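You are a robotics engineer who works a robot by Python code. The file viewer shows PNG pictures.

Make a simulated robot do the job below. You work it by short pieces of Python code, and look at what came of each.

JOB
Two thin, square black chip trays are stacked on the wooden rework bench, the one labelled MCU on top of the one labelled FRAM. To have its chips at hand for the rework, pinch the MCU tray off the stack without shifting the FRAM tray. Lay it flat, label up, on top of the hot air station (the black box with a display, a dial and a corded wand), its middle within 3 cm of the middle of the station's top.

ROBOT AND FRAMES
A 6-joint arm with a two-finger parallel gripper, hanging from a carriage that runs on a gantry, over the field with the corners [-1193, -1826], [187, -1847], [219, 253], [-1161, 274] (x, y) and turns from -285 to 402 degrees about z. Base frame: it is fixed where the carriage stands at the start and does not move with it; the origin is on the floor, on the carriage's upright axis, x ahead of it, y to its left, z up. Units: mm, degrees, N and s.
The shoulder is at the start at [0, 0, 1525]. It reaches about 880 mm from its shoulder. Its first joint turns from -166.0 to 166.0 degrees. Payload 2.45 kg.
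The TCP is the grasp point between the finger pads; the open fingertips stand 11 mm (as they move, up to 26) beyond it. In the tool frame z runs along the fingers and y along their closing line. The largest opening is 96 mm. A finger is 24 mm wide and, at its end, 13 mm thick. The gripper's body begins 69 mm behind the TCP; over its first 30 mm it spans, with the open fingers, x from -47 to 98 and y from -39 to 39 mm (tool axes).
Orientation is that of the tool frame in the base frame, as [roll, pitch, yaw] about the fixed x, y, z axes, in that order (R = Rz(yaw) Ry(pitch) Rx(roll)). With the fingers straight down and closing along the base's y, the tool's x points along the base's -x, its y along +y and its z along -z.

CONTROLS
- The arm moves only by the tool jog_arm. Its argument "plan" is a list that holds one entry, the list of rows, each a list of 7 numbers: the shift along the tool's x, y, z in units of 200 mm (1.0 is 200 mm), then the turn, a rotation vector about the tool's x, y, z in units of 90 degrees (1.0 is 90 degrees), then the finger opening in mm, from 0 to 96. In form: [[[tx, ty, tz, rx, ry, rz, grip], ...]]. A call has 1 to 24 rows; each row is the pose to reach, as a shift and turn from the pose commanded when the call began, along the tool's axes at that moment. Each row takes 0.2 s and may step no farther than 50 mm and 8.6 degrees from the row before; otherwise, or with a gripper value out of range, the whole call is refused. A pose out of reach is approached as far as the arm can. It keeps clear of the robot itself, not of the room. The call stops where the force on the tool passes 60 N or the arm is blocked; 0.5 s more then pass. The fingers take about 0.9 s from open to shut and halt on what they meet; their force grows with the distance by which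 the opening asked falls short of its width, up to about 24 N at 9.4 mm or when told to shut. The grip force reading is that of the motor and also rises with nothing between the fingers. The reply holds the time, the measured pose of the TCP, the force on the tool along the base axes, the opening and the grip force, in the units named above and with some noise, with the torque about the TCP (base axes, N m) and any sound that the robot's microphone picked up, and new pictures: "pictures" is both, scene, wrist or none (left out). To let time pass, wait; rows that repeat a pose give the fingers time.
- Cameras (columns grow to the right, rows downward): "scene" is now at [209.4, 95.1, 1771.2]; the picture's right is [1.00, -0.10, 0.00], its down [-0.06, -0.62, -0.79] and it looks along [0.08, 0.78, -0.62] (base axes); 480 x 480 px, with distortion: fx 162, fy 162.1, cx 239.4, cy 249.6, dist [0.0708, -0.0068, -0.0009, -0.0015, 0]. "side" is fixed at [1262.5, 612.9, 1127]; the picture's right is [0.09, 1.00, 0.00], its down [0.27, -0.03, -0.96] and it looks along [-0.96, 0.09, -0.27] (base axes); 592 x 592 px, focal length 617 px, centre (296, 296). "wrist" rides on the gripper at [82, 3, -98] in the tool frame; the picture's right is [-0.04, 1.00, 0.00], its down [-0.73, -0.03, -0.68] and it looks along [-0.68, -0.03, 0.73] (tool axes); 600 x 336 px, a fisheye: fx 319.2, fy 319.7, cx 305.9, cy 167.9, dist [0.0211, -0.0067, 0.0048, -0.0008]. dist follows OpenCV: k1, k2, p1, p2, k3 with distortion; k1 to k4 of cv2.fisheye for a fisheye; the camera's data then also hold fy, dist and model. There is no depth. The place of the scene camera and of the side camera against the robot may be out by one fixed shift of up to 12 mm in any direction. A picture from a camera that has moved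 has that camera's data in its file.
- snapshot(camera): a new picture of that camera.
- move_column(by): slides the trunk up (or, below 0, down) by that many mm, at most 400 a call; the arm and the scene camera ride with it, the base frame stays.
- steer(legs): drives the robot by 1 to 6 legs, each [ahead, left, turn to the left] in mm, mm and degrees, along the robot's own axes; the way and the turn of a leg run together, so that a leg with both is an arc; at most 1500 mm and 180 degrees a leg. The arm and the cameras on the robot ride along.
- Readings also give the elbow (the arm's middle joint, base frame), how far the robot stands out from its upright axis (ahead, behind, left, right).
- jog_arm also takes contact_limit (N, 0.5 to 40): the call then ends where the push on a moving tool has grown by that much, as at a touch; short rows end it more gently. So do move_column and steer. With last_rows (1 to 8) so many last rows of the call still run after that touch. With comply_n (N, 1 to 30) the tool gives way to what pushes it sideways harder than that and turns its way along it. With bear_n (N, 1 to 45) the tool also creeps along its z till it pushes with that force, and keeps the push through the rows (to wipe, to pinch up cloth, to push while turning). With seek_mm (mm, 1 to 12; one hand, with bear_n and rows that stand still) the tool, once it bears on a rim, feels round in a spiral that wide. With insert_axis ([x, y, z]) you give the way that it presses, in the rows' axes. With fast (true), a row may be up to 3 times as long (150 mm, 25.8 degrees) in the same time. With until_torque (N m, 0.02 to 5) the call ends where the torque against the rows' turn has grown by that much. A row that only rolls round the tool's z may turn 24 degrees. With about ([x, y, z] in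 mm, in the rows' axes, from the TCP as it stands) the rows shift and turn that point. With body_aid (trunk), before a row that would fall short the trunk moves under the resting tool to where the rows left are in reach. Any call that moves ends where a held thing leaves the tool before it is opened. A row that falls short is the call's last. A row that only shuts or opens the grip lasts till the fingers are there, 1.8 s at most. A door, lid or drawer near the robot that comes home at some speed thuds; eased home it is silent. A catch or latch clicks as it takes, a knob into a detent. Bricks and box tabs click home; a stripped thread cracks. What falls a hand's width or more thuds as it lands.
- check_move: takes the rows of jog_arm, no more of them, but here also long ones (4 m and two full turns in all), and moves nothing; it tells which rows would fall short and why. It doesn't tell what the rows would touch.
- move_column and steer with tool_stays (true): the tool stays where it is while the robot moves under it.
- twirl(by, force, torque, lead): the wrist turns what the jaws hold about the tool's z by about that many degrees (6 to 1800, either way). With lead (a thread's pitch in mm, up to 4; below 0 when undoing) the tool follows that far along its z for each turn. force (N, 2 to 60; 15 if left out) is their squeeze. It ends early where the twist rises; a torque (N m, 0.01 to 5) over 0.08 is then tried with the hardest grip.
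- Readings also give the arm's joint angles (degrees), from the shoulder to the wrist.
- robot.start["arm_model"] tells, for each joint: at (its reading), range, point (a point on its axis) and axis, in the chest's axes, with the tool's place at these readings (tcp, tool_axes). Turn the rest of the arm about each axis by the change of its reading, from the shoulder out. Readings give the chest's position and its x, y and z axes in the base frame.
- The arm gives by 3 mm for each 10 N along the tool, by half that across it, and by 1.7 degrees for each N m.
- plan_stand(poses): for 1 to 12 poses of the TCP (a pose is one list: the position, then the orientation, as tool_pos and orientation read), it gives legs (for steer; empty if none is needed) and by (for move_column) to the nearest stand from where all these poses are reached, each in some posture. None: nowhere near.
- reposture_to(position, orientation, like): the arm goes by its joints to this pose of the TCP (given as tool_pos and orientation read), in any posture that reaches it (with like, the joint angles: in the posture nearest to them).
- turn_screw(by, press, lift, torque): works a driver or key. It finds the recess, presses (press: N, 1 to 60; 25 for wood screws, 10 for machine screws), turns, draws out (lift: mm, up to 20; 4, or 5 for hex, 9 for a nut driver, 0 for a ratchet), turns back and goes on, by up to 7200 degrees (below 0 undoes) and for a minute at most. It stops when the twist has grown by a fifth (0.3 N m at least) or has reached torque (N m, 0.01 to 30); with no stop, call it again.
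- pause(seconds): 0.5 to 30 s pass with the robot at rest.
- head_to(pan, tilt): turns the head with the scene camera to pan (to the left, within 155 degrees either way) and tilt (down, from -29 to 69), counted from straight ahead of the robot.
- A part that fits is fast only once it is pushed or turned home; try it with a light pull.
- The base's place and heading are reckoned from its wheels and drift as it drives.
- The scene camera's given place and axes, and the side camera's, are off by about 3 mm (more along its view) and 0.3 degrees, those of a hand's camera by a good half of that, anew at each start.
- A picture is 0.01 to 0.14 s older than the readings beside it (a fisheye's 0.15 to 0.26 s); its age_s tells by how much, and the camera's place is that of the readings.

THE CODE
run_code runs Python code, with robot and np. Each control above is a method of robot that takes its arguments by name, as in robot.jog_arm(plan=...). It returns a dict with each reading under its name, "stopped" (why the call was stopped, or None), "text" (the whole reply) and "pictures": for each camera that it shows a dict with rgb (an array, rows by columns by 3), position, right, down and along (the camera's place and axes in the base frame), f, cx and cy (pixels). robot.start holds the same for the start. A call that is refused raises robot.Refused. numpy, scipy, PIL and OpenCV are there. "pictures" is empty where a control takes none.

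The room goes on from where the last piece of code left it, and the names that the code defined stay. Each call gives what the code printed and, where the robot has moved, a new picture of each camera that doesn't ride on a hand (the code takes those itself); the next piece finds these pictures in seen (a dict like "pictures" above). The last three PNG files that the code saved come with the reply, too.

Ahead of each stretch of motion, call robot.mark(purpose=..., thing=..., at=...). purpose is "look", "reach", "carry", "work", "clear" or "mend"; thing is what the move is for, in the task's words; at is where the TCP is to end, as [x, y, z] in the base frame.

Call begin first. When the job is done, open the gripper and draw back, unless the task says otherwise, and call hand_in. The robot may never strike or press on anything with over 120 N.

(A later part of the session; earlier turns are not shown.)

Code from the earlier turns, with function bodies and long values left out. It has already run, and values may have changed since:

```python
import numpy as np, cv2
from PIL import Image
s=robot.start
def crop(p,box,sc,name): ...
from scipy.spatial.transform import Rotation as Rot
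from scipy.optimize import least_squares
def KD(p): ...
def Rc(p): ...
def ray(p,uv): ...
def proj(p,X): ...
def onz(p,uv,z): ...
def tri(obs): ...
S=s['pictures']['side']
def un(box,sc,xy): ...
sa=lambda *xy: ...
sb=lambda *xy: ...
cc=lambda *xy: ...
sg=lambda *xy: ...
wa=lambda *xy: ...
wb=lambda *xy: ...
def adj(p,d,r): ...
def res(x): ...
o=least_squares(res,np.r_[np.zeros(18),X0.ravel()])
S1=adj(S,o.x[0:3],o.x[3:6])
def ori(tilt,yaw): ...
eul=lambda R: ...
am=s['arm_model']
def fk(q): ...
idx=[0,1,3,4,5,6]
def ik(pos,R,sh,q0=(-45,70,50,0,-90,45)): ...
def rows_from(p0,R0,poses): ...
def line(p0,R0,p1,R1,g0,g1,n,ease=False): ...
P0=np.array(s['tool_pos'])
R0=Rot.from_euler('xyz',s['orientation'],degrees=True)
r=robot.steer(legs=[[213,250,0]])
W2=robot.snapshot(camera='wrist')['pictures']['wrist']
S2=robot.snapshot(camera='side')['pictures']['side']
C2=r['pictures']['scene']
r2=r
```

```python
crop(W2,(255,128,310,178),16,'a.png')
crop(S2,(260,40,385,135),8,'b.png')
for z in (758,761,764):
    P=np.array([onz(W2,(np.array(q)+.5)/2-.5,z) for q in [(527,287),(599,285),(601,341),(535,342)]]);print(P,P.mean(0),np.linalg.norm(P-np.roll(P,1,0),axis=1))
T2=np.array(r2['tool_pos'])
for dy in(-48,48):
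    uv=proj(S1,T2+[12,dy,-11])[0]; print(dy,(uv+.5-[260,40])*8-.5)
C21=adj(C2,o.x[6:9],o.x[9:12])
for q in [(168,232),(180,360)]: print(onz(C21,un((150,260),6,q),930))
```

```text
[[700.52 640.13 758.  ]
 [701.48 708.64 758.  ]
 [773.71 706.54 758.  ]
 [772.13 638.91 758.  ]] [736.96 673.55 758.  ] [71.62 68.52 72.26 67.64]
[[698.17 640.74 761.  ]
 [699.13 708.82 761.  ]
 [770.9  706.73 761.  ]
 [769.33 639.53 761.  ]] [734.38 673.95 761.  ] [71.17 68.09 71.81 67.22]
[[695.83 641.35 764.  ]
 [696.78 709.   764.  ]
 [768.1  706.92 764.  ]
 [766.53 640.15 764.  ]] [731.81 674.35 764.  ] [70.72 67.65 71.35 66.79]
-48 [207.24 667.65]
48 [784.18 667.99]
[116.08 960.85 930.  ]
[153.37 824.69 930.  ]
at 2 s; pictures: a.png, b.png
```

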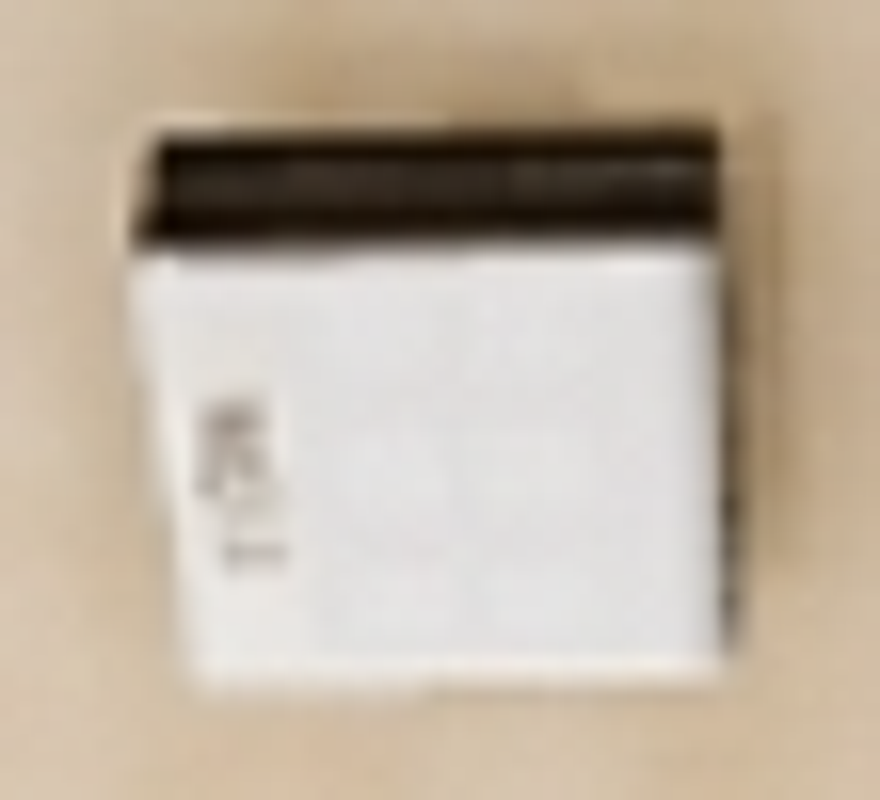

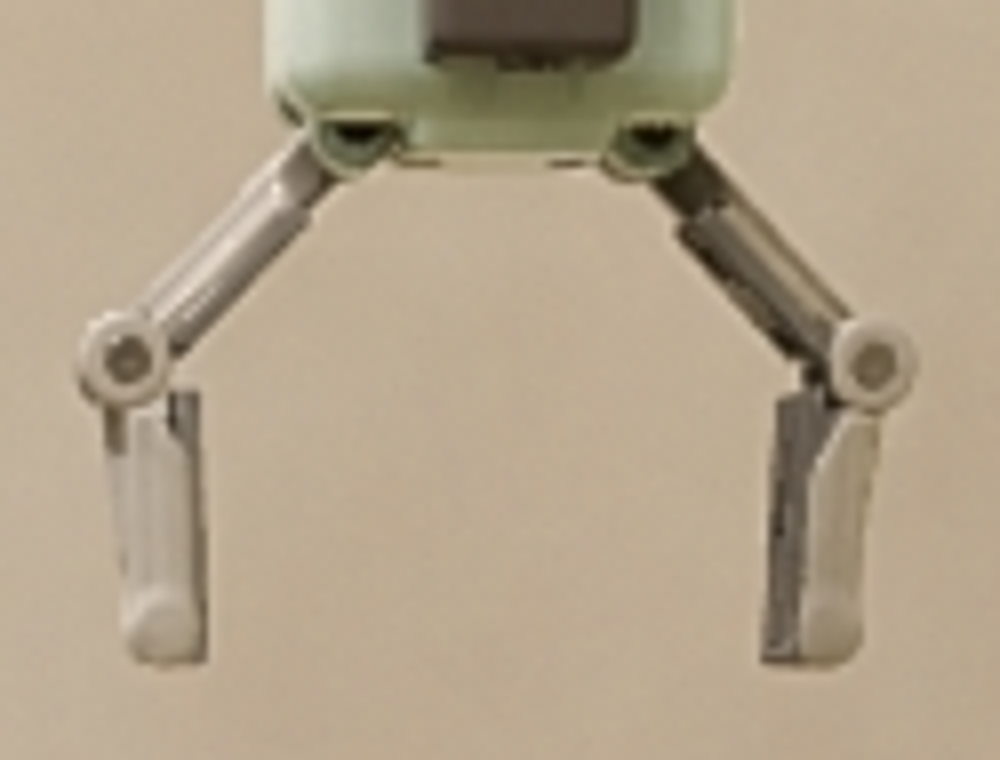

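```python
def pose(r): return np.array(r['tool_pos']),Rot.from_euler('xyz',r['orientation'],degrees=True)
p,R=pose(r)
RG=ori(14,-1.2)
rows=rows_from(p,R,line(p,R,np.array([732,675.5,1215]),RG,96,80,12,ease=True))
c=robot.check_move(plan=[rows]);print(c['text'])
assert 'every row is in reach' in c['text']
robot.mark(purpose='reach',thing='MCU tray',at=[732,675.5,815])
r=robot.jog_arm(plan=[rows],pictures='both');print(r['text']);r3=r;W3=r['pictures']['wrist'];C3=r['pictures']['scene']
assert r['stopped'] is None and abs(r['tool_pos'][2]-1215)<8
r=robot.move_column(by=-400);print(r['text']);r4=r
W4=robot.snapshot(camera='wrist')['pictures']['wrist'];S4=robot.snapshot(camera='side')['pictures']['side'];C4=robot.snapshot(camera='scene')['pictures']['scene']
Image.fromarray(W4['rgb']).resize((1200,672),Image.BICUBIC).save('a.png')
crop(S4,(215,340,395,560),5,'b.png')
```

```text
every row is in reach
clock: 5.1
tool_pos: [732.9, 675.2, 1215.0]
orientation: [-180.0, 14.0, 178.6]
force: [-0.6, -0.2, 0.2]
wrist_torque: [0.01, 0.0, 0.0]
gripper_width: 79.6
grasp_force: 0.1
joint angles: [-42.9, 62.9, 0.0, 40.5, -9.7, -93.1, 42.6]
elbow: [458.6, 467.9, 1400.2]
joints allow a turn about the tool's z of: [130.0, -210.0]
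trunk travel left (down, up): [-479.0, 123.0]
robot x, y, heading: [215.4, 244.9, -0.2]
stands out: [546.0, 97.0, 493.0, 97.0]
chest position: [212.1, 243.8, 1523.7]
chest axes: [[1.0, -0.0032, 0.0], [0.0032, 1.0, 0.0], [0.0, 0.0, 1.0]]
head pan, tilt: [84.4, 38.3]
clock: 10.5
tool_pos: [732.9, 675.2, 817.5]
orientation: [180.0, 14.1, 178.8]
force: [-0.3, 0.3, -0.4]
wrist_torque: [0.01, -0.01, -0.01]
gripper_width: 79.6
grasp_force: 0.0
joint angles: [-43.0, 62.8, 0.0, 40.7, -9.7, -93.2, 42.6]
elbow: [454.3, 467.6, 997.6]
trunk travel left (down, up): [-79.0, 523.0]
robot x, y, heading: [215.4, 244.9, -0.2]
stands out: [546.0, 97.0, 494.0, 97.0]
chest position: [211.2, 244.6, 1124.6]
chest axes: [[1.0, -0.0032, 0.0], [0.0032, 1.0, 0.0], [0.0, 0.0, 1.0]]
head pan, tilt: [84.4, 38.3]
at 11 s; pictures: scene, side, a.png, b.png
```

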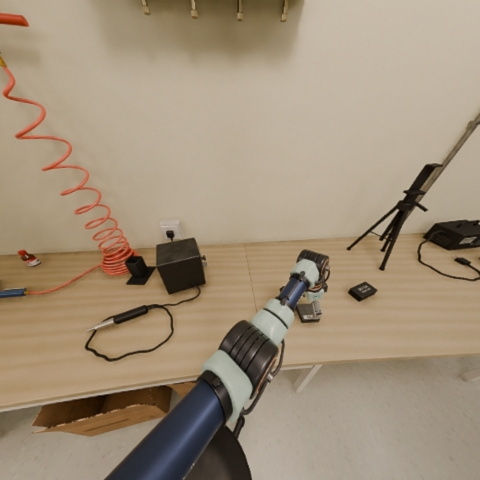

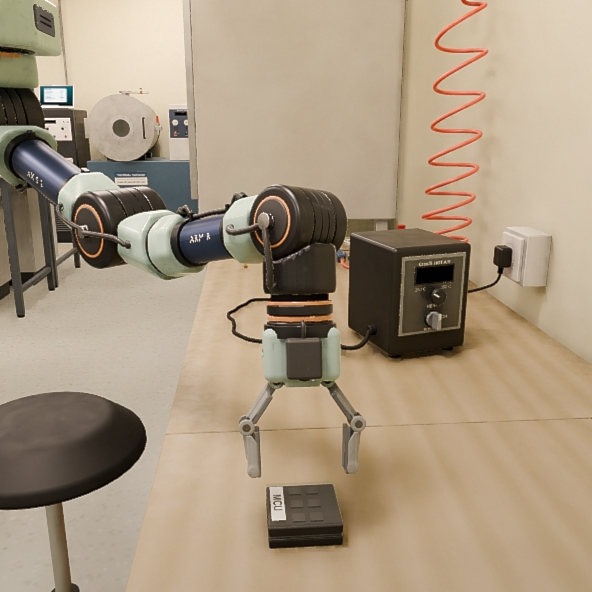

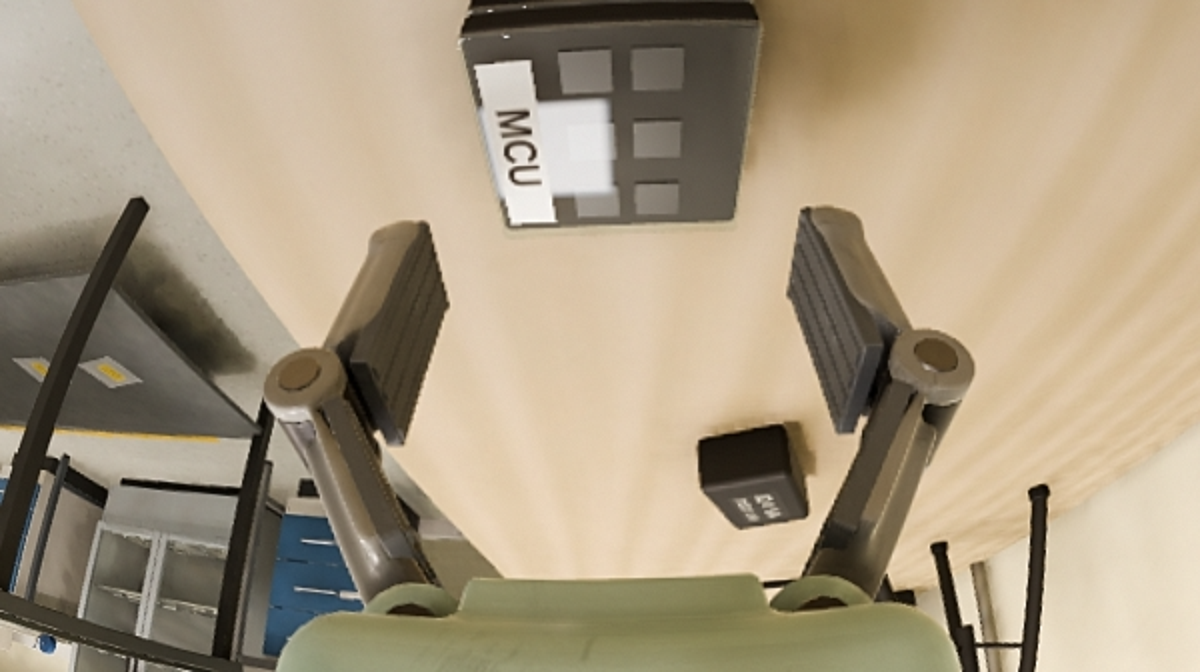

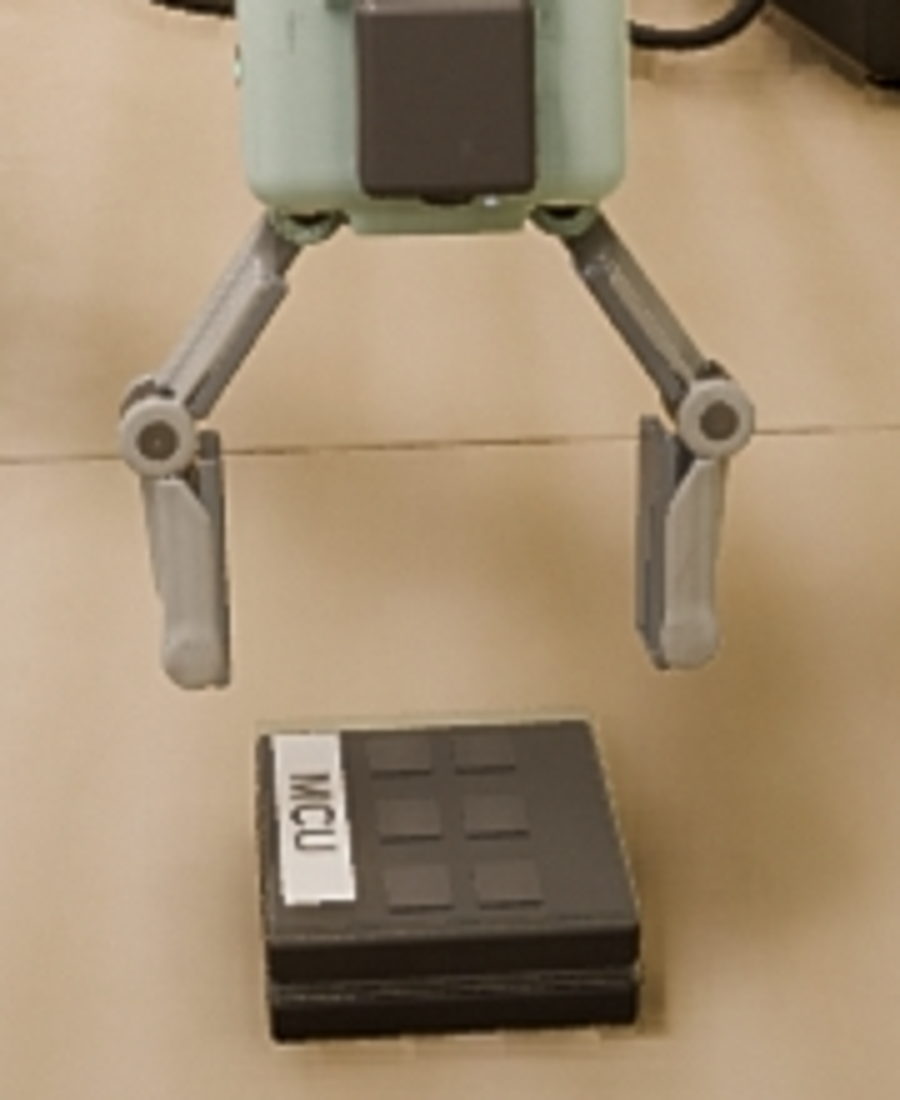

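```python
def avg(cam,n=3):
    ps=[robot.snapshot(camera=cam)['pictures'][cam] for _ in range(n)]
    q=dict(ps[0]);q['rgb']=np.mean([p['rgb'] for p in ps],0).round().astype(np.uint8)
    for k in('position','right','down','along'):q[k]=np.mean([p[k] for p in ps],0)
    print([p['position'] for p in ps])
    return q
W4=avg('wrist');S4=avg('side',2)
def gcrop(p,box,sc,name,gamma=1,pts=None):
    a=(255*(p['rgb']/255.)**gamma).astype(np.uint8)
    im=Image.fromarray(a).crop(box); im=np.array(im.resize((im.width*sc,im.height*sc),Image.BICUBIC))
    if pts is not None:
        for uv in pts:
            c=(np.array(uv)+.5-box[:2])*sc-.5; cv2.circle(im,(int(round(c[0])),int(round(c[1]))),3,(255,0,0),-1)
    Image.fromarray(im).save(name)
gcrop(W4,(190,0,420,165),5,'a.png',.7)
gcrop(S4,(235,410,370,555),8,'b.png',.7)
gcrop(C4,(145,225,220,300),12,'c.png',.6)
```

```text
[array([628.7, 682. , 892.3]), array([628.7, 682. , 892.3]), array([628.7, 682. , 892.3])]
[array([1262.5,  612.9, 1127. ]), array([1262.5,  612.9, 1127. ])]
at 11 s; pictures: a.png, b.png, c.png
```

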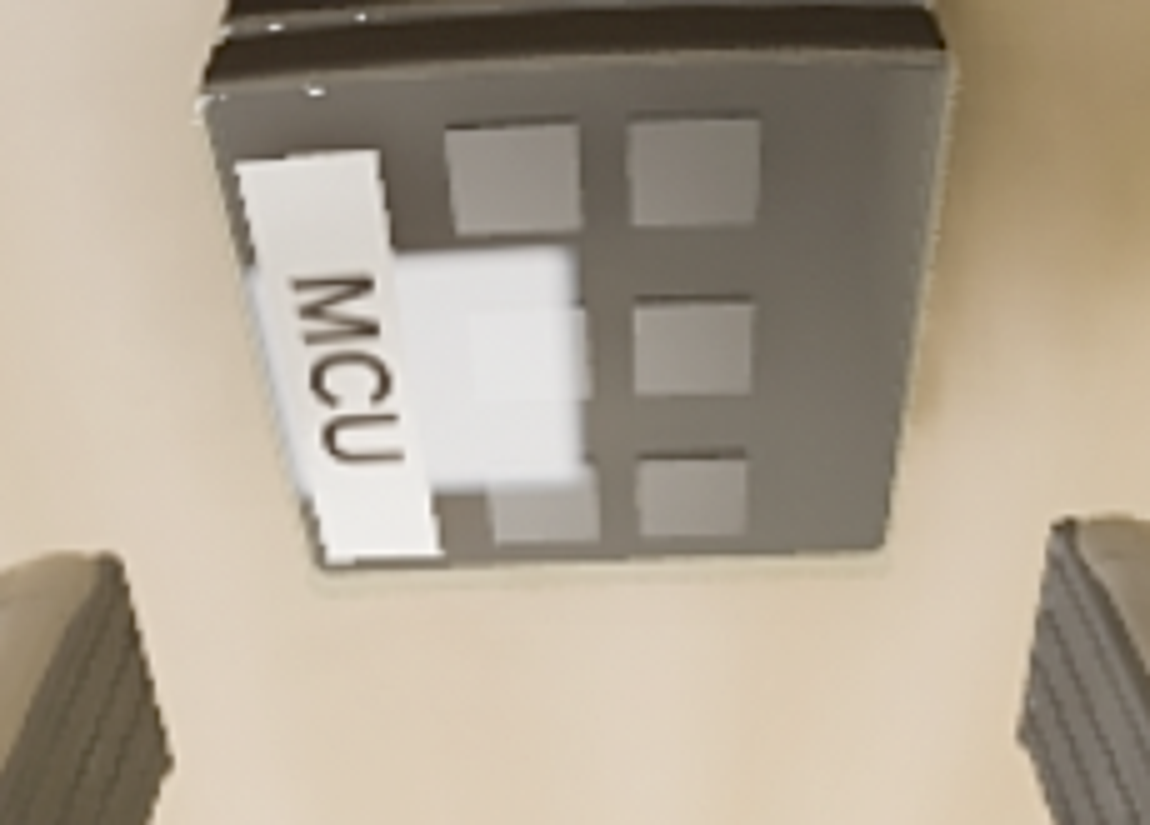

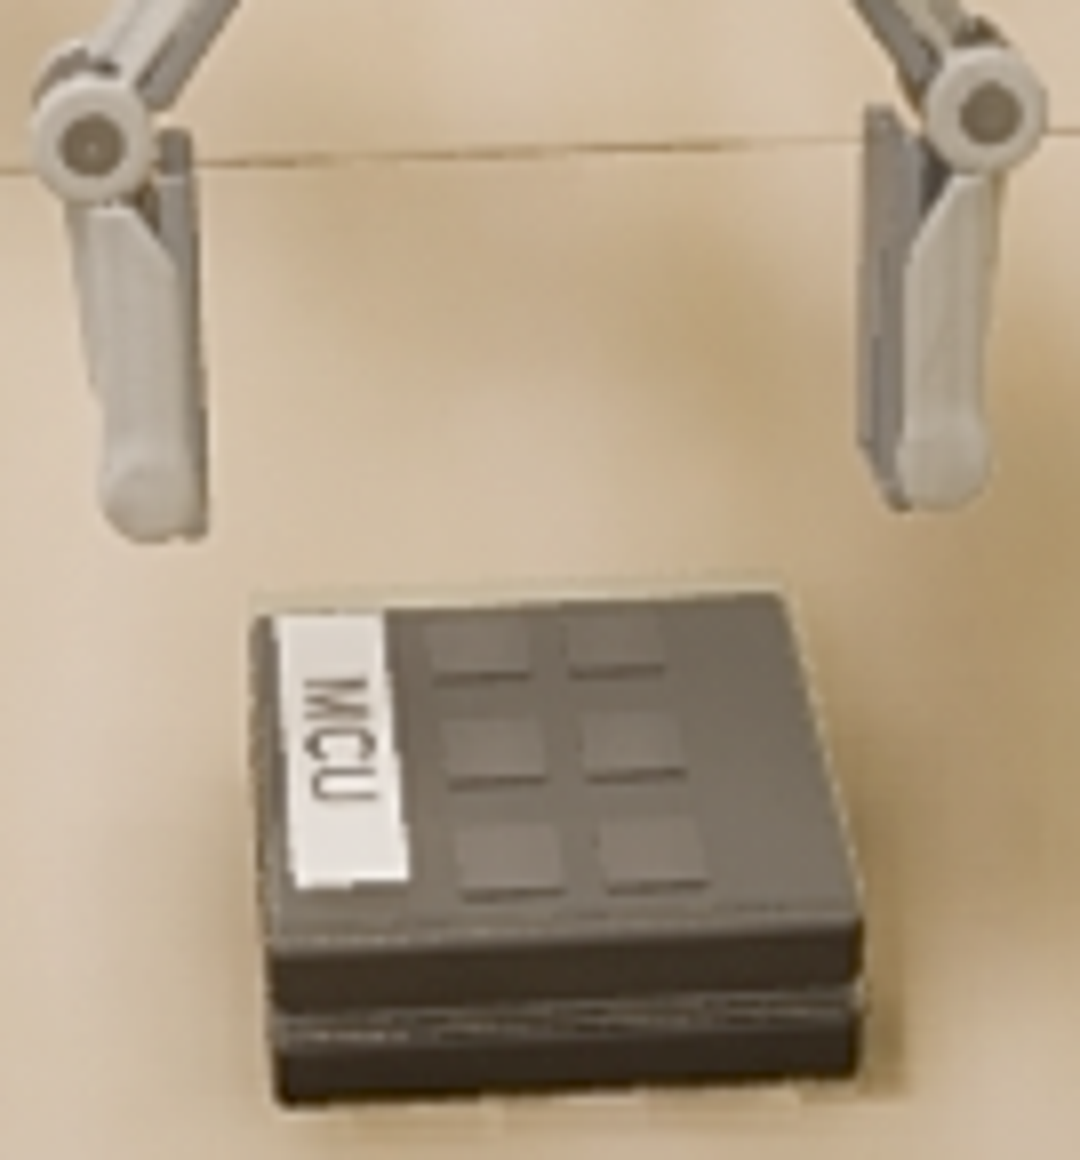

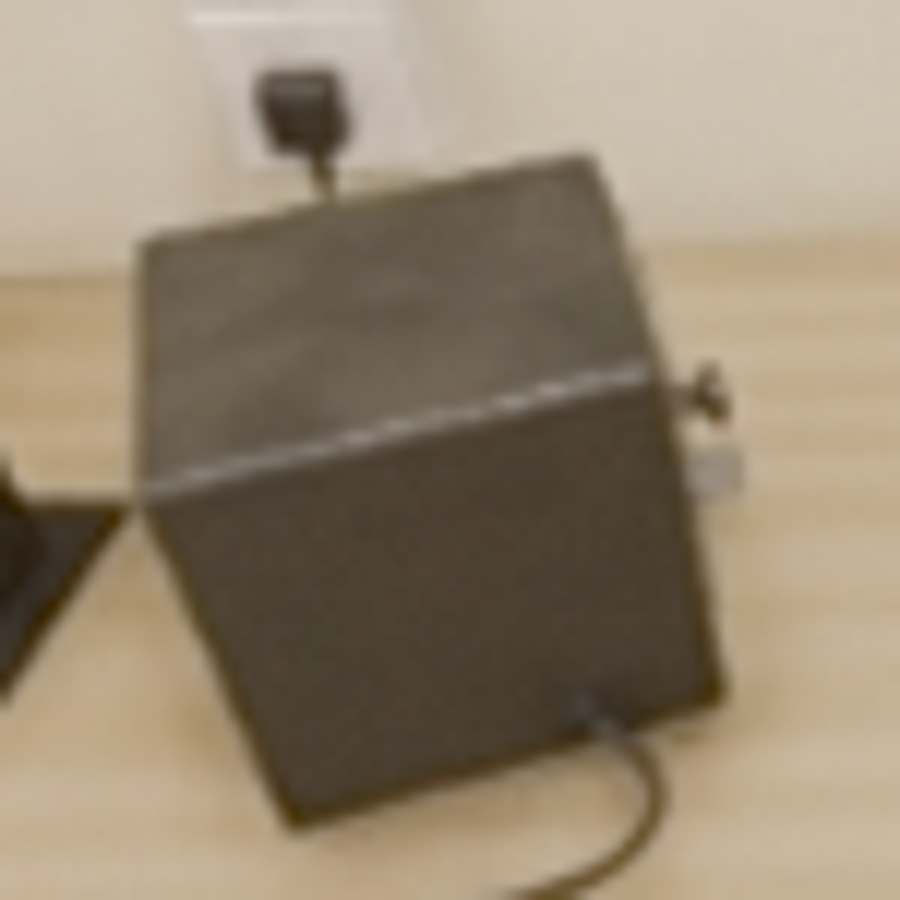

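```python
w4=lambda *xy:un((190,0),5,xy); s4=lambda *xy:un((235,410),8,xy); h=lambda *xy:un((0,0),2,xy); s2=lambda *xy:un((260,40),8,xy)
pp={'c11':((514,180),(480,648)),'c12':((695,173),(614,641)),'c21':((531,353),(494,745)),'c22':((694,348),(632,738)),'c31':((544,503),(509,853)),'c32':((692,498),(652,845)),
'l1':((237,162),(277,617)),'l2':((378,151),(384,613)),'l3':((441,553),(409,880)),'l4':((328,560),(296,887)),
'A':((203,92),(252,616)),'B':((950,55),(782,592)),'C':((886,548),(864,918)),'D':((319,572),(268,948))}
names=list(pp)
T4,R4=pose(r4);T2,R2=pose(r2)
X0=np.array([tri([(W4,w4(*pp[n][0])),(S1,s4(*pp[n][1]))])[0] for n in names])
def res(x,show=False):
    Sx=adj(S,x[0:3],x[3:6]);Wx=adj(W4,x[6:9],x[9:12])
    hw,zt,op,px,py,pz,zt96=x[12:19]
    r=list(x[0:3]/7)+list(x[3:6]/.3)+list(x[6:9]/1.7)+list(x[9:12]/.17)+[(op-39.8)/.5,(zt96-11)/.5]
    for n,P in zip(names,x[19:].reshape(-1,3)):
        sg_=1.2 if len(n)==1 else .5
        r+=list((proj(Wx,P)[0]-w4(*pp[n][0]))/sg_)+list((proj(Sx,P)[0]-s4(*pp[n][1]))/sg_)
    tl=lambda *v:T4+R4.apply(v)
    d=8.25
    ob=[(Wx,tl(hw,-op,zt),w4(120,555)),(Wx,tl(-hw,-op,zt),w4(174,765)),(Wx,tl(hw,op,zt),w4(1052,522)),(Wx,tl(-hw,op,zt),w4(1018,742)),
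        (Sx,tl(-hw,-op,zt),s4(208,538)),(Sx,tl(-hw,op,zt),s4(887,510)),(Sx,tl(hw,op,zt),s4(858,445)),
        (Sx,tl(-px,-py,pz),s4(93,144)),(Sx,tl(-px,py,pz),s4(986,111)),(Wx,tl(px,-py,pz),h(300,373)),(Wx,tl(px,py,pz),h(935,353)),
        (Wx,tl(px,-py-d,pz+zt96-zt),h(247,402)),(Wx,tl(px,py+d,pz+zt96-zt),h(991,381)),
        (Wx,tl(hw,-op-d,zt96),h(385,241)),(Wx,tl(-hw,-op-d,zt96),h(411,324)),(Wx,tl(hw,op+d,zt96),h(844,225)),(Wx,tl(-hw,op+d,zt96),h(826,312))]
    for c,P,uv in ob:
        e=proj(c,P)[0]-uv; r+=list(e/.7)
        if show:print(e)
    return np.array(r)
o4=least_squares(res,np.r_[np.zeros(12),11,17,39.8,12,53,-33,11,X0.ravel()])
res(o4.x,True)
print(o4.cost,o4.x[:12].reshape(-1,3),o4.x[12:19])
XP=dict(zip(names,o4.x[19:].reshape(-1,3)))
for n in names:print(n,XP[n])
Sx=adj(S,o4.x[0:3],o4.x[3:6]);Wx=adj(W4,o4.x[6:9],o4.x[9:12])
def onx(p,uv,x):
    d=ray(p,uv); return p['position']+d*(x-p['position'][0])/d[0]
xf=(XP['C'][0]+XP['D'][0])/2
for v in (933,1000,1030,1090):print(v,onx(Sx,s4(566,v),xf))
xn=(XP['A'][0]+XP['B'][0])/2
for v in (60,15,3):print(v,onx(Wx,w4(580,v),xn))
print('lowest corner',T4+R4.apply([o4.x[12],0,o4.x[13]]))
```

```text
[ 0.26 -0.04]
[0.21 0.09]
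[-0.11  0.03]
[-0.22 -0.7 ]
[-0.16 -0.28]
[ 0.2  -0.34]
[0.09 0.2 ]
[0.07 0.03]
[0.11 0.14]
[-0.07 -0.  ]
[-0.42  0.6 ]
[-0.4 -0.2]
[-0.02 -0.31]
[ 0.08 -0.08]
[0.23 0.52]
[ 0.36 -0.01]
[-0.01  0.01]
5.398201100803392 [[-1.89  5.85 -4.9 ]
 [-0.03 -0.09 -0.15]
 [ 0.   -1.83  0.  ]
 [ 0.03  0.01  0.  ]] [ 12.02  17.47  40.3   13.61  52.54 -29.53  10.98]
c11 [712.53 670.03 763.29]
c12 [712.76 686.98 763.37]
c21 [733.76 669.84 763.51]
c22 [734.1  686.61 763.61]
c31 [755.58 669.47 763.59]
c32 [755.83 686.21 763.68]
l1 [706.43 644.93 765.35]
l2 [706.78 658.17 765.41]
l3 [761.42 657.1  764.89]
l4 [761.41 643.81 764.86]
A [700.49 642.29 761.77]
B [701.23 710.46 761.67]
C [768.17 709.65 760.85]
D [767.39 640.91 761.03]
933 [767.78 674.88 761.06]
1000 [767.78 674.92 751.98]
1030 [767.78 674.93 747.89]
1090 [767.78 674.96 739.66]
60 [700.86 676.95 761.66]
15 [700.86 677.04 752.65]
3 [700.86 677.06 750.08]
lowest corner [725.5  675.35 797.63]
at 11 s; pictures: none, as the robot has not moved
```

```python
p,R=pose(r);RG=ori(14,-0.9);G=np.array([731.2,675.8,776.1])
rows=rows_from(p,R,line(p,R,G,RG,80,80,6,ease=True))
c=robot.check_move(plan=[rows]);print(c['text'])
assert 'every row is in reach' in c['text']
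robot.mark(purpose='reach',thing='MCU tray',at=G.tolist())
r=robot.jog_arm(plan=[rows],contact_limit=5);print(r['text']);r5=r
W5=avg('wrist',2);S5=avg('side',1)
T5,R5=pose(r5);hw,zt,op,px,py,pz,_=o4.x[12:19]
Wx5=adj(W5,o4.x[6:9],o4.x[9:12])
F=[T5+R5.apply(v) for v in [(hw,op,zt),(hw,-op,zt),(-hw,op,zt),(-hw,-op,zt),(-px,py,pz),(-px,-py,pz)]]
gcrop(W5,(190,20,420,200),5,'a.png',.7,proj(Wx5,list(XP.values())))
gcrop(S5,(235,440,375,560),8,'b.png',.7,proj(Sx,F))
```

```text
every row is in reach
clock: 12.7
tool_pos: [730.0, 676.0, 774.8]
orientation: [-179.9, 14.0, 179.2]
force: [0.1, -0.3, -0.6]
wrist_torque: [-0.01, -0.02, -0.02]
gripper_width: 79.6
grasp_force: 0.1
joint angles: [-43.1, 61.6, 0.0, 35.3, -9.7, -86.8, 43.4]
elbow: [452.7, 467.4, 989.4]
joints allow a turn about the tool's z of: [120.0, -210.0]
trunk travel left (down, up): [-79.0, 523.0]
robot x, y, heading: [215.4, 244.9, -0.2]
stands out: [544.0, 97.0, 495.0, 97.0]
chest position: [211.3, 244.7, 1124.8]
chest axes: [[1.0, -0.0032, 0.0001], [0.0032, 1.0, 0.0001], [-0.0001, -0.0001, 1.0]]
head pan, tilt: [84.4, 38.3]
[array([627.1, 680.4, 849.7]), array([627.1, 680.4, 849.7])]
[array([1262.5,  612.9, 1127. ])]
at 13 s; pictures: scene, side, a.png, b.png
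```

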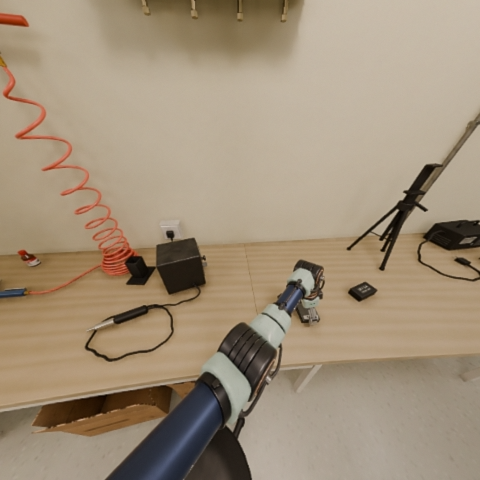

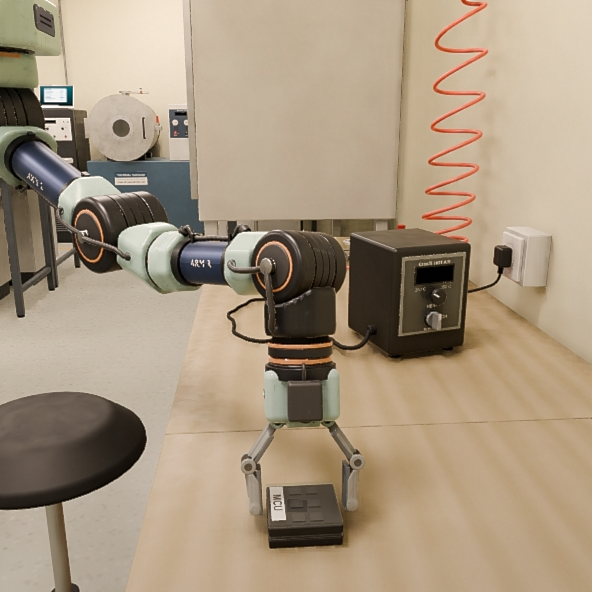

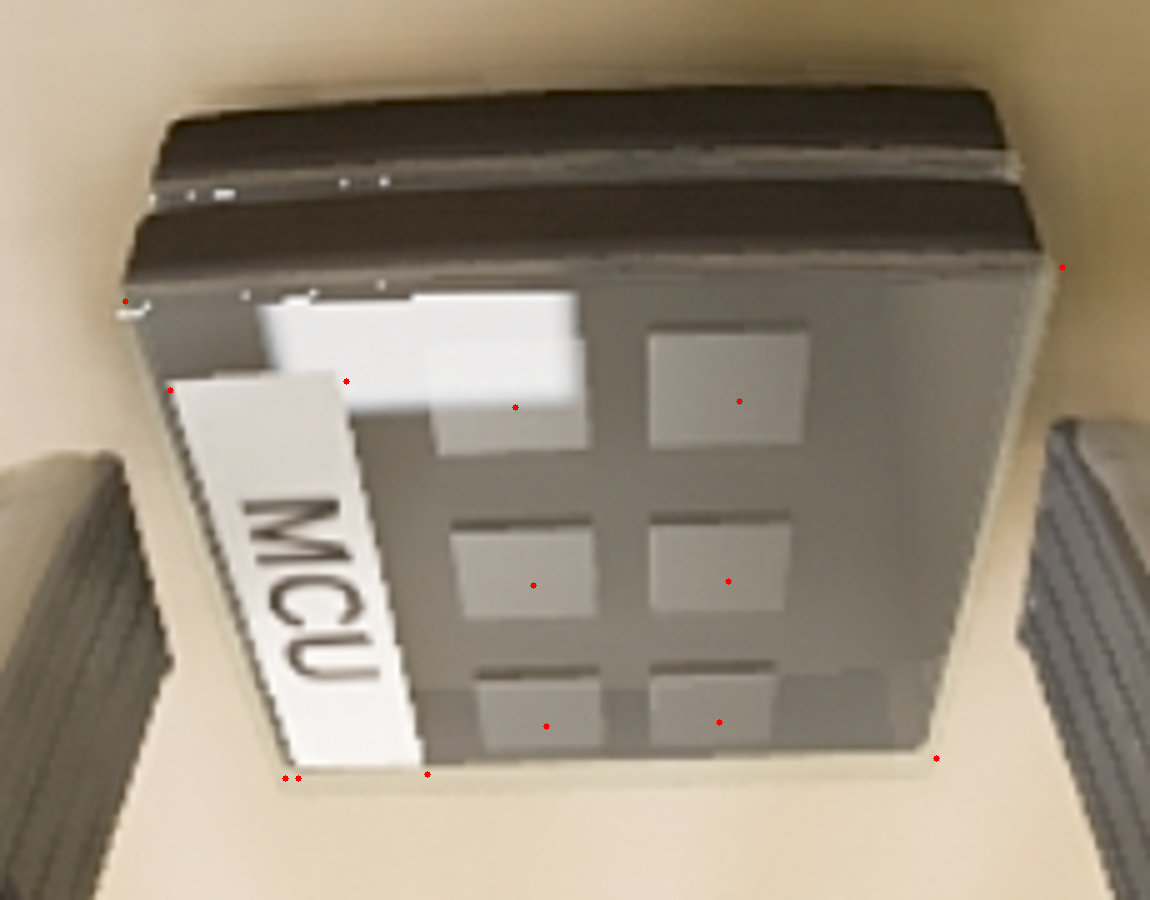

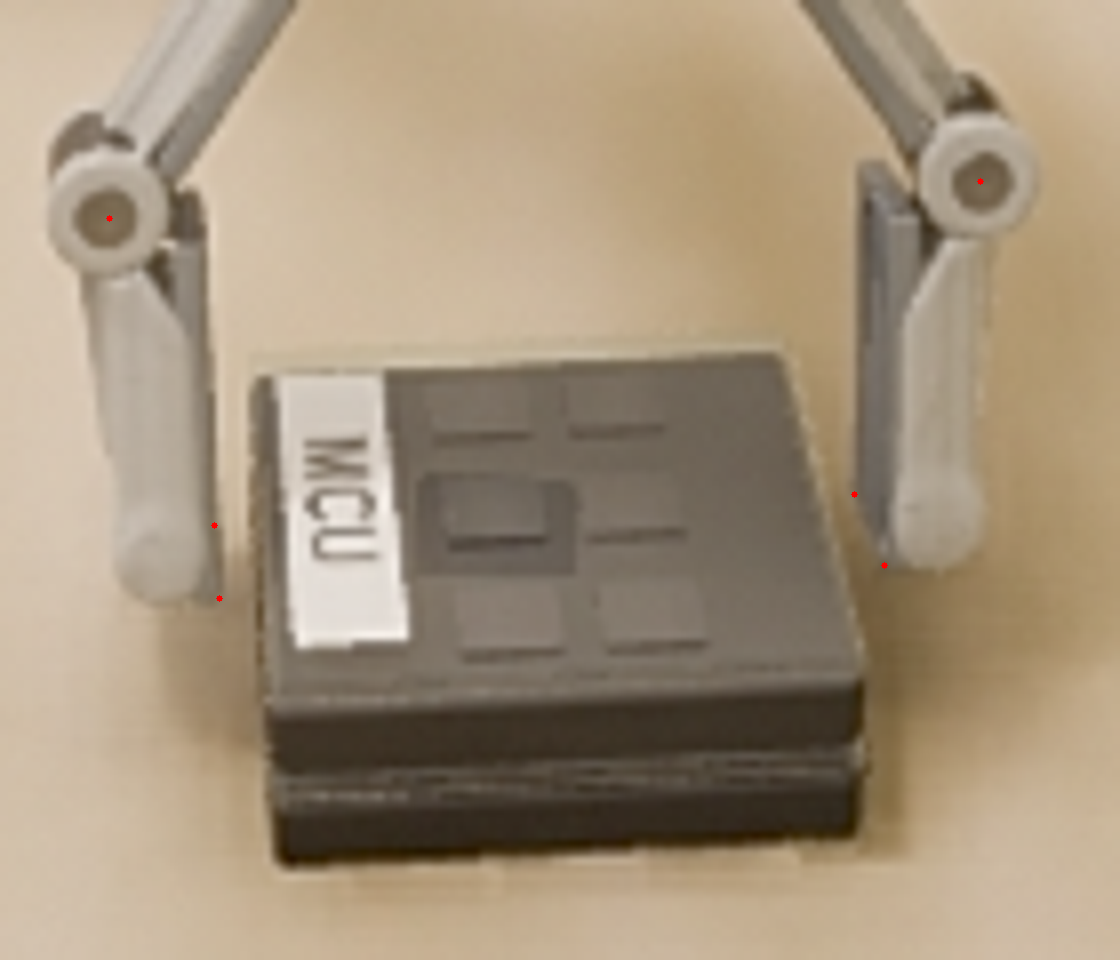

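```python
camp=R4.inv().apply(Wx['position']-T4);camR=R4.inv().as_matrix()@Rc(Wx)
def wcam(T,R):
    q=dict(W4);M=R.as_matrix()@camR;q['position']=T+R.apply(camp);q['right'],q['down'],q['along']=M.T;return q
w5=lambda *xy:un((190,20),5,xy); s5=lambda *xy:un((235,440),8,xy)
ob5={'c11':(508,396),'c12':(727,388),'c21':(527,573),'c22':(719,567),'c31':(540,714),'c32':(712,708),'l1':(170,382),'l2':(338,371),'l3':(422,763),'l4':(298,768)}
def res5(x):
    T=T5+x[:3];R=Rot.from_rotvec(np.radians(x[3:]))*R5;c=wcam(T,R);r=list(x[3:]/.2)
    for n,q in ob5.items():r+=list((proj(c,XP[n])[0]-w5(*q))/.5)
    for v,q in [((-px,-py,pz),(105,218)),((-px,py,pz),(981,182))]: r+=list((proj(Sx,T+R.apply(v))[0]-s5(*q))/.4)
    return r
o5=least_squares(res5,np.zeros(6));print(o5.cost,o5.x)
Tt=T5+o5.x[:3];Rt=Rot.from_rotvec(np.radians(o5.x[3:]))*R5
print('corners when shut',[Tt+Rt.apply([a*12,b*34.5,20.8]) for a in(1,-1) for b in (1,-1)])
c=wcam(Tt,Rt)
for v in (262,184,158,90):print(v,onx(c,w5(600,v),xn),onx(c,w5(600,v),xn-1))
```

```text
10.222992061247608 [ 1.4  -0.73  1.27 -0.03 -0.07 -0.05]
corners when shut [array([725.34, 709.82, 752.9 ]), array([724.29, 640.83, 753.05]), array([748.62, 709.48, 758.74]), array([747.57, 640.48, 758.89])]
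262 [700.86 677.74 762.01] [699.86 677.77 763.22]
184 [700.86 677.9  752.7 ] [699.86 677.92 754.03]
158 [700.86 677.95 749.32] [699.86 677.98 750.7 ]
90 [700.86 678.11 739.75] [699.86 678.13 741.26]
at 13 s; pictures: none, as the robot has not moved
```

```python
robot.mark(purpose='reach',thing='MCU tray',at=G.tolist())
r=robot.jog_arm(plan=[[[0,0,0,0,0,0,g] for g in (74,68,60)]]);print(r['text']);r6=r
W6=avg('wrist',1);S6=avg('side',1)
gcrop(W6,(190,20,420,200),5,'a.png',.7)
gcrop(S6,(235,440,375,560),8,'b.png',.7)
```

```text
clock: 13.6
tool_pos: [730.0, 675.9, 775.0]
orientation: [-179.9, 14.0, 179.2]
force: [0.1, 0.4, 0.7]
mean force: [0.05, 0.05, -0.04]
wrist_torque: [-0.03, 0.07, -0.03]
gripper_width: 70.0
grasp_force: 22.8
joint angles: [-43.1, 61.6, 0.0, 35.3, -9.7, -86.8, 43.4]
elbow: [452.7, 467.4, 989.4]
joints allow a turn about the tool's z of: [120.0, -210.0]
trunk travel left (down, up): [-79.0, 523.0]
robot x, y, heading: [215.4, 244.9, -0.2]
stands out: [544.0, 97.0, 489.0, 97.0]
chest position: [211.2, 244.6, 1124.8]
chest axes: [[1.0, -0.0032, 0.0], [0.0032, 1.0, 0.0], [0.0, 0.0, 1.0]]
head pan, tilt: [84.4, 38.3]
[array([627.1, 680.3, 849.8])]
[array([1262.5,  612.9, 1127. ])]
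at 14 s; pictures: scene, side, a.png, b.png
```

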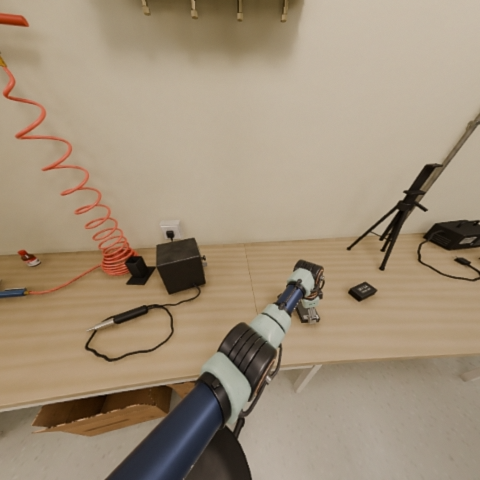

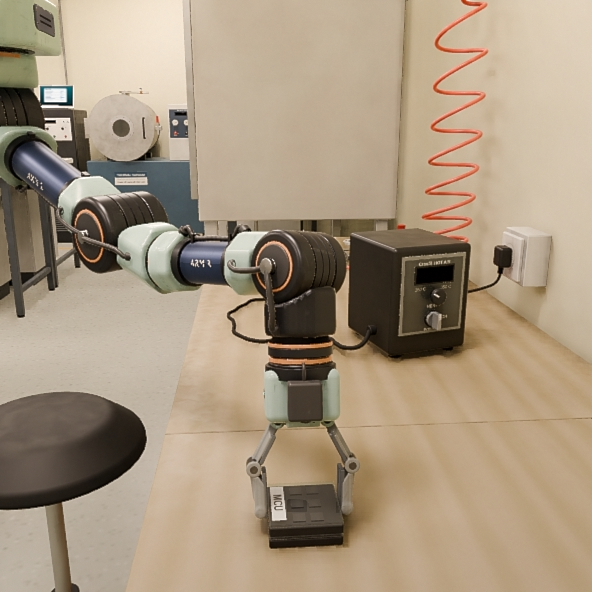

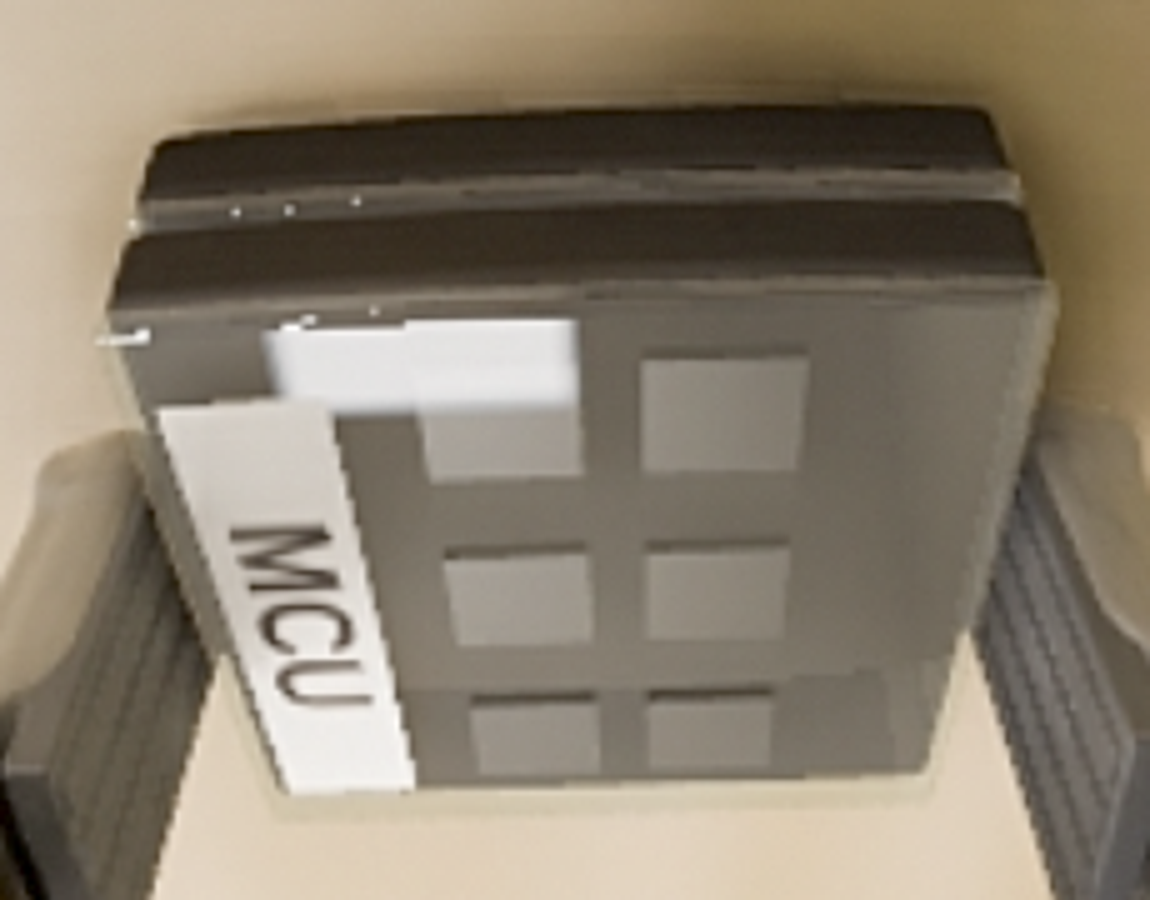

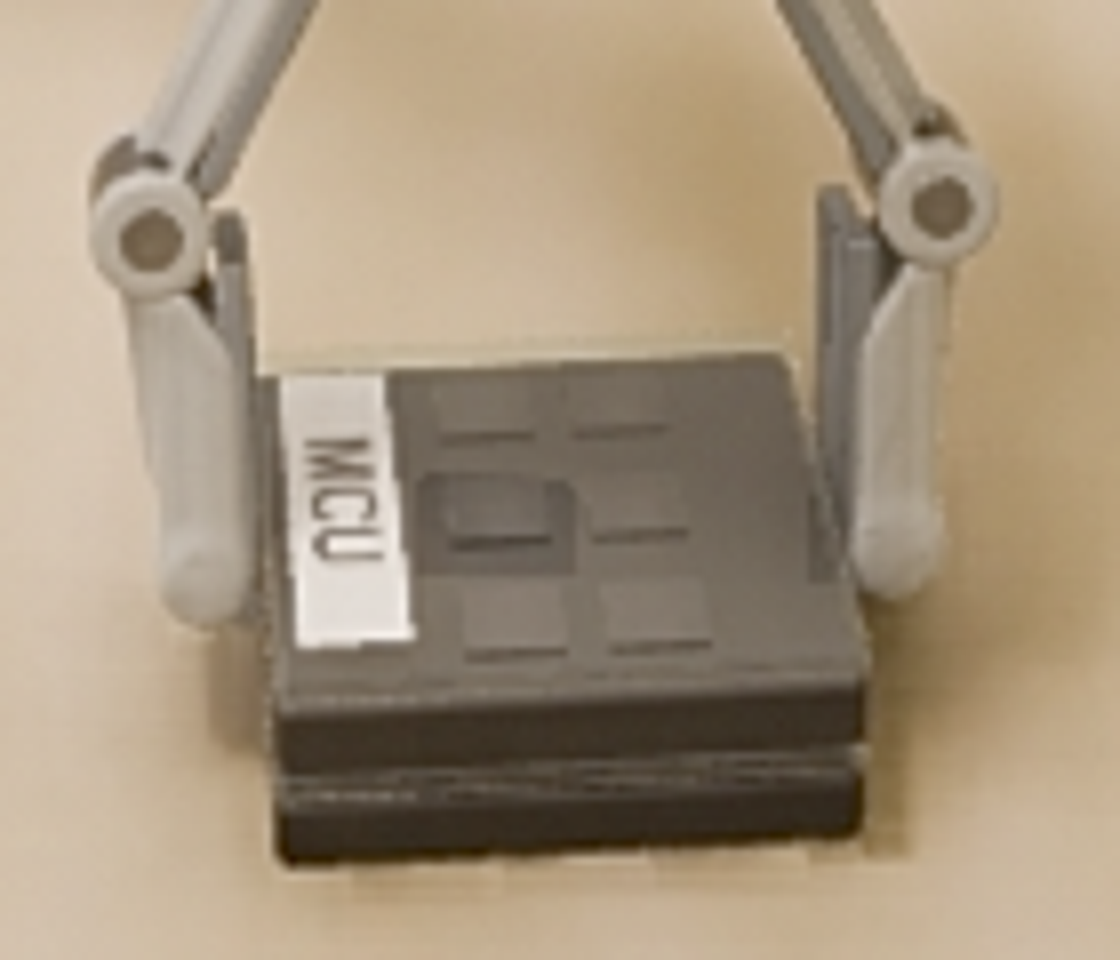

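```python
print(W4['age_s'],W5['age_s'],W6['age_s'],S5['age_s'])
T6,R6=pose(r6)
ob6={'c12':(723,414),'c21':(519,601),'c22':(716,595),'c31':(535,740),'c32':(710,734),'l1':(160,411),'l2':(328,398),'l3':(414,790),'l4':(288,793)}
def res6(x,wW=1,wS=1):
    T=T6+x[:3];R=Rot.from_rotvec(np.radians(x[3:]))*R6;c=wcam(T,R);r=list(x[3:]/.2)+list(x[:3]/5)
    for n,q in ob6.items():r+=list(wW*(proj(c,XP[n]+[0,.4,0])[0]-w5(*q))/.5)
    for v,q in [((-px,-py+4.8,pz+2.75),(150,241)),((-px,py-4.8,pz+2.75),(941,207))]: r+=list(wS*(proj(Sx,T+R.apply(v))[0]-s5(*q))/.4)
    return r
for a in[(1,1),(1,0),(0,1)]:
    o6=least_squares(res6,np.zeros(6),args=a);print(o6.cost,o6.x)
    Tt=T6+o6.x[:3];Rt=Rot.from_rotvec(np.radians(o6.x[3:]))*R6
    print('corners',[Tt+Rt.apply([a*12,b*35,20.2]) for a in(1,-1) for b in (1,-1)])
W6b=avg('wrist',3);S6b=avg('side',3)
gcrop(W6b,(190,20,420,200),5,'a.png',.7)
gcrop(S6b,(245,475,365,555),10,'b.png',.7)
gcrop(S4,(245,475,365,555),10,'c.png',.7)
```

```text
0.242 0.25 0.231 0.079
7.393961377071038 [ 0.01  0.39 -0.67  0.16  0.13 -0.  ]
corners [array([723.71, 711.41, 751.89]), array([722.7 , 641.41, 751.81]), array([747.01, 711.06, 757.64]), array([746.  , 641.07, 757.56])]
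6.017296033858929 [ 0.46  0.34 -1.06  0.15  0.09  0.02]
corners [array([724.16, 711.35, 751.49]), array([723.18, 641.36, 751.42]), array([747.46, 711.02, 757.25]), array([746.47, 641.03, 757.19])]
0.008087974109915982 [-0.09  0.16 -0.54  0.    0.    0.  ]
corners [array([723.65, 711.12, 751.89]), array([722.65, 641.13, 752.01]), array([746.94, 710.79, 757.7 ]), array([745.93, 640.8 , 757.82])]
[array([627.1, 680.3, 849.8]), array([627.1, 680.3, 849.8]), array([627.1, 680.3, 849.8])]
[array([1262.5,  612.9, 1127. ]), array([1262.5,  612.9, 1127. ]), array([1262.5,  612.9, 1127. ])]
at 14 s; pictures: a.png, b.png, c.png
```

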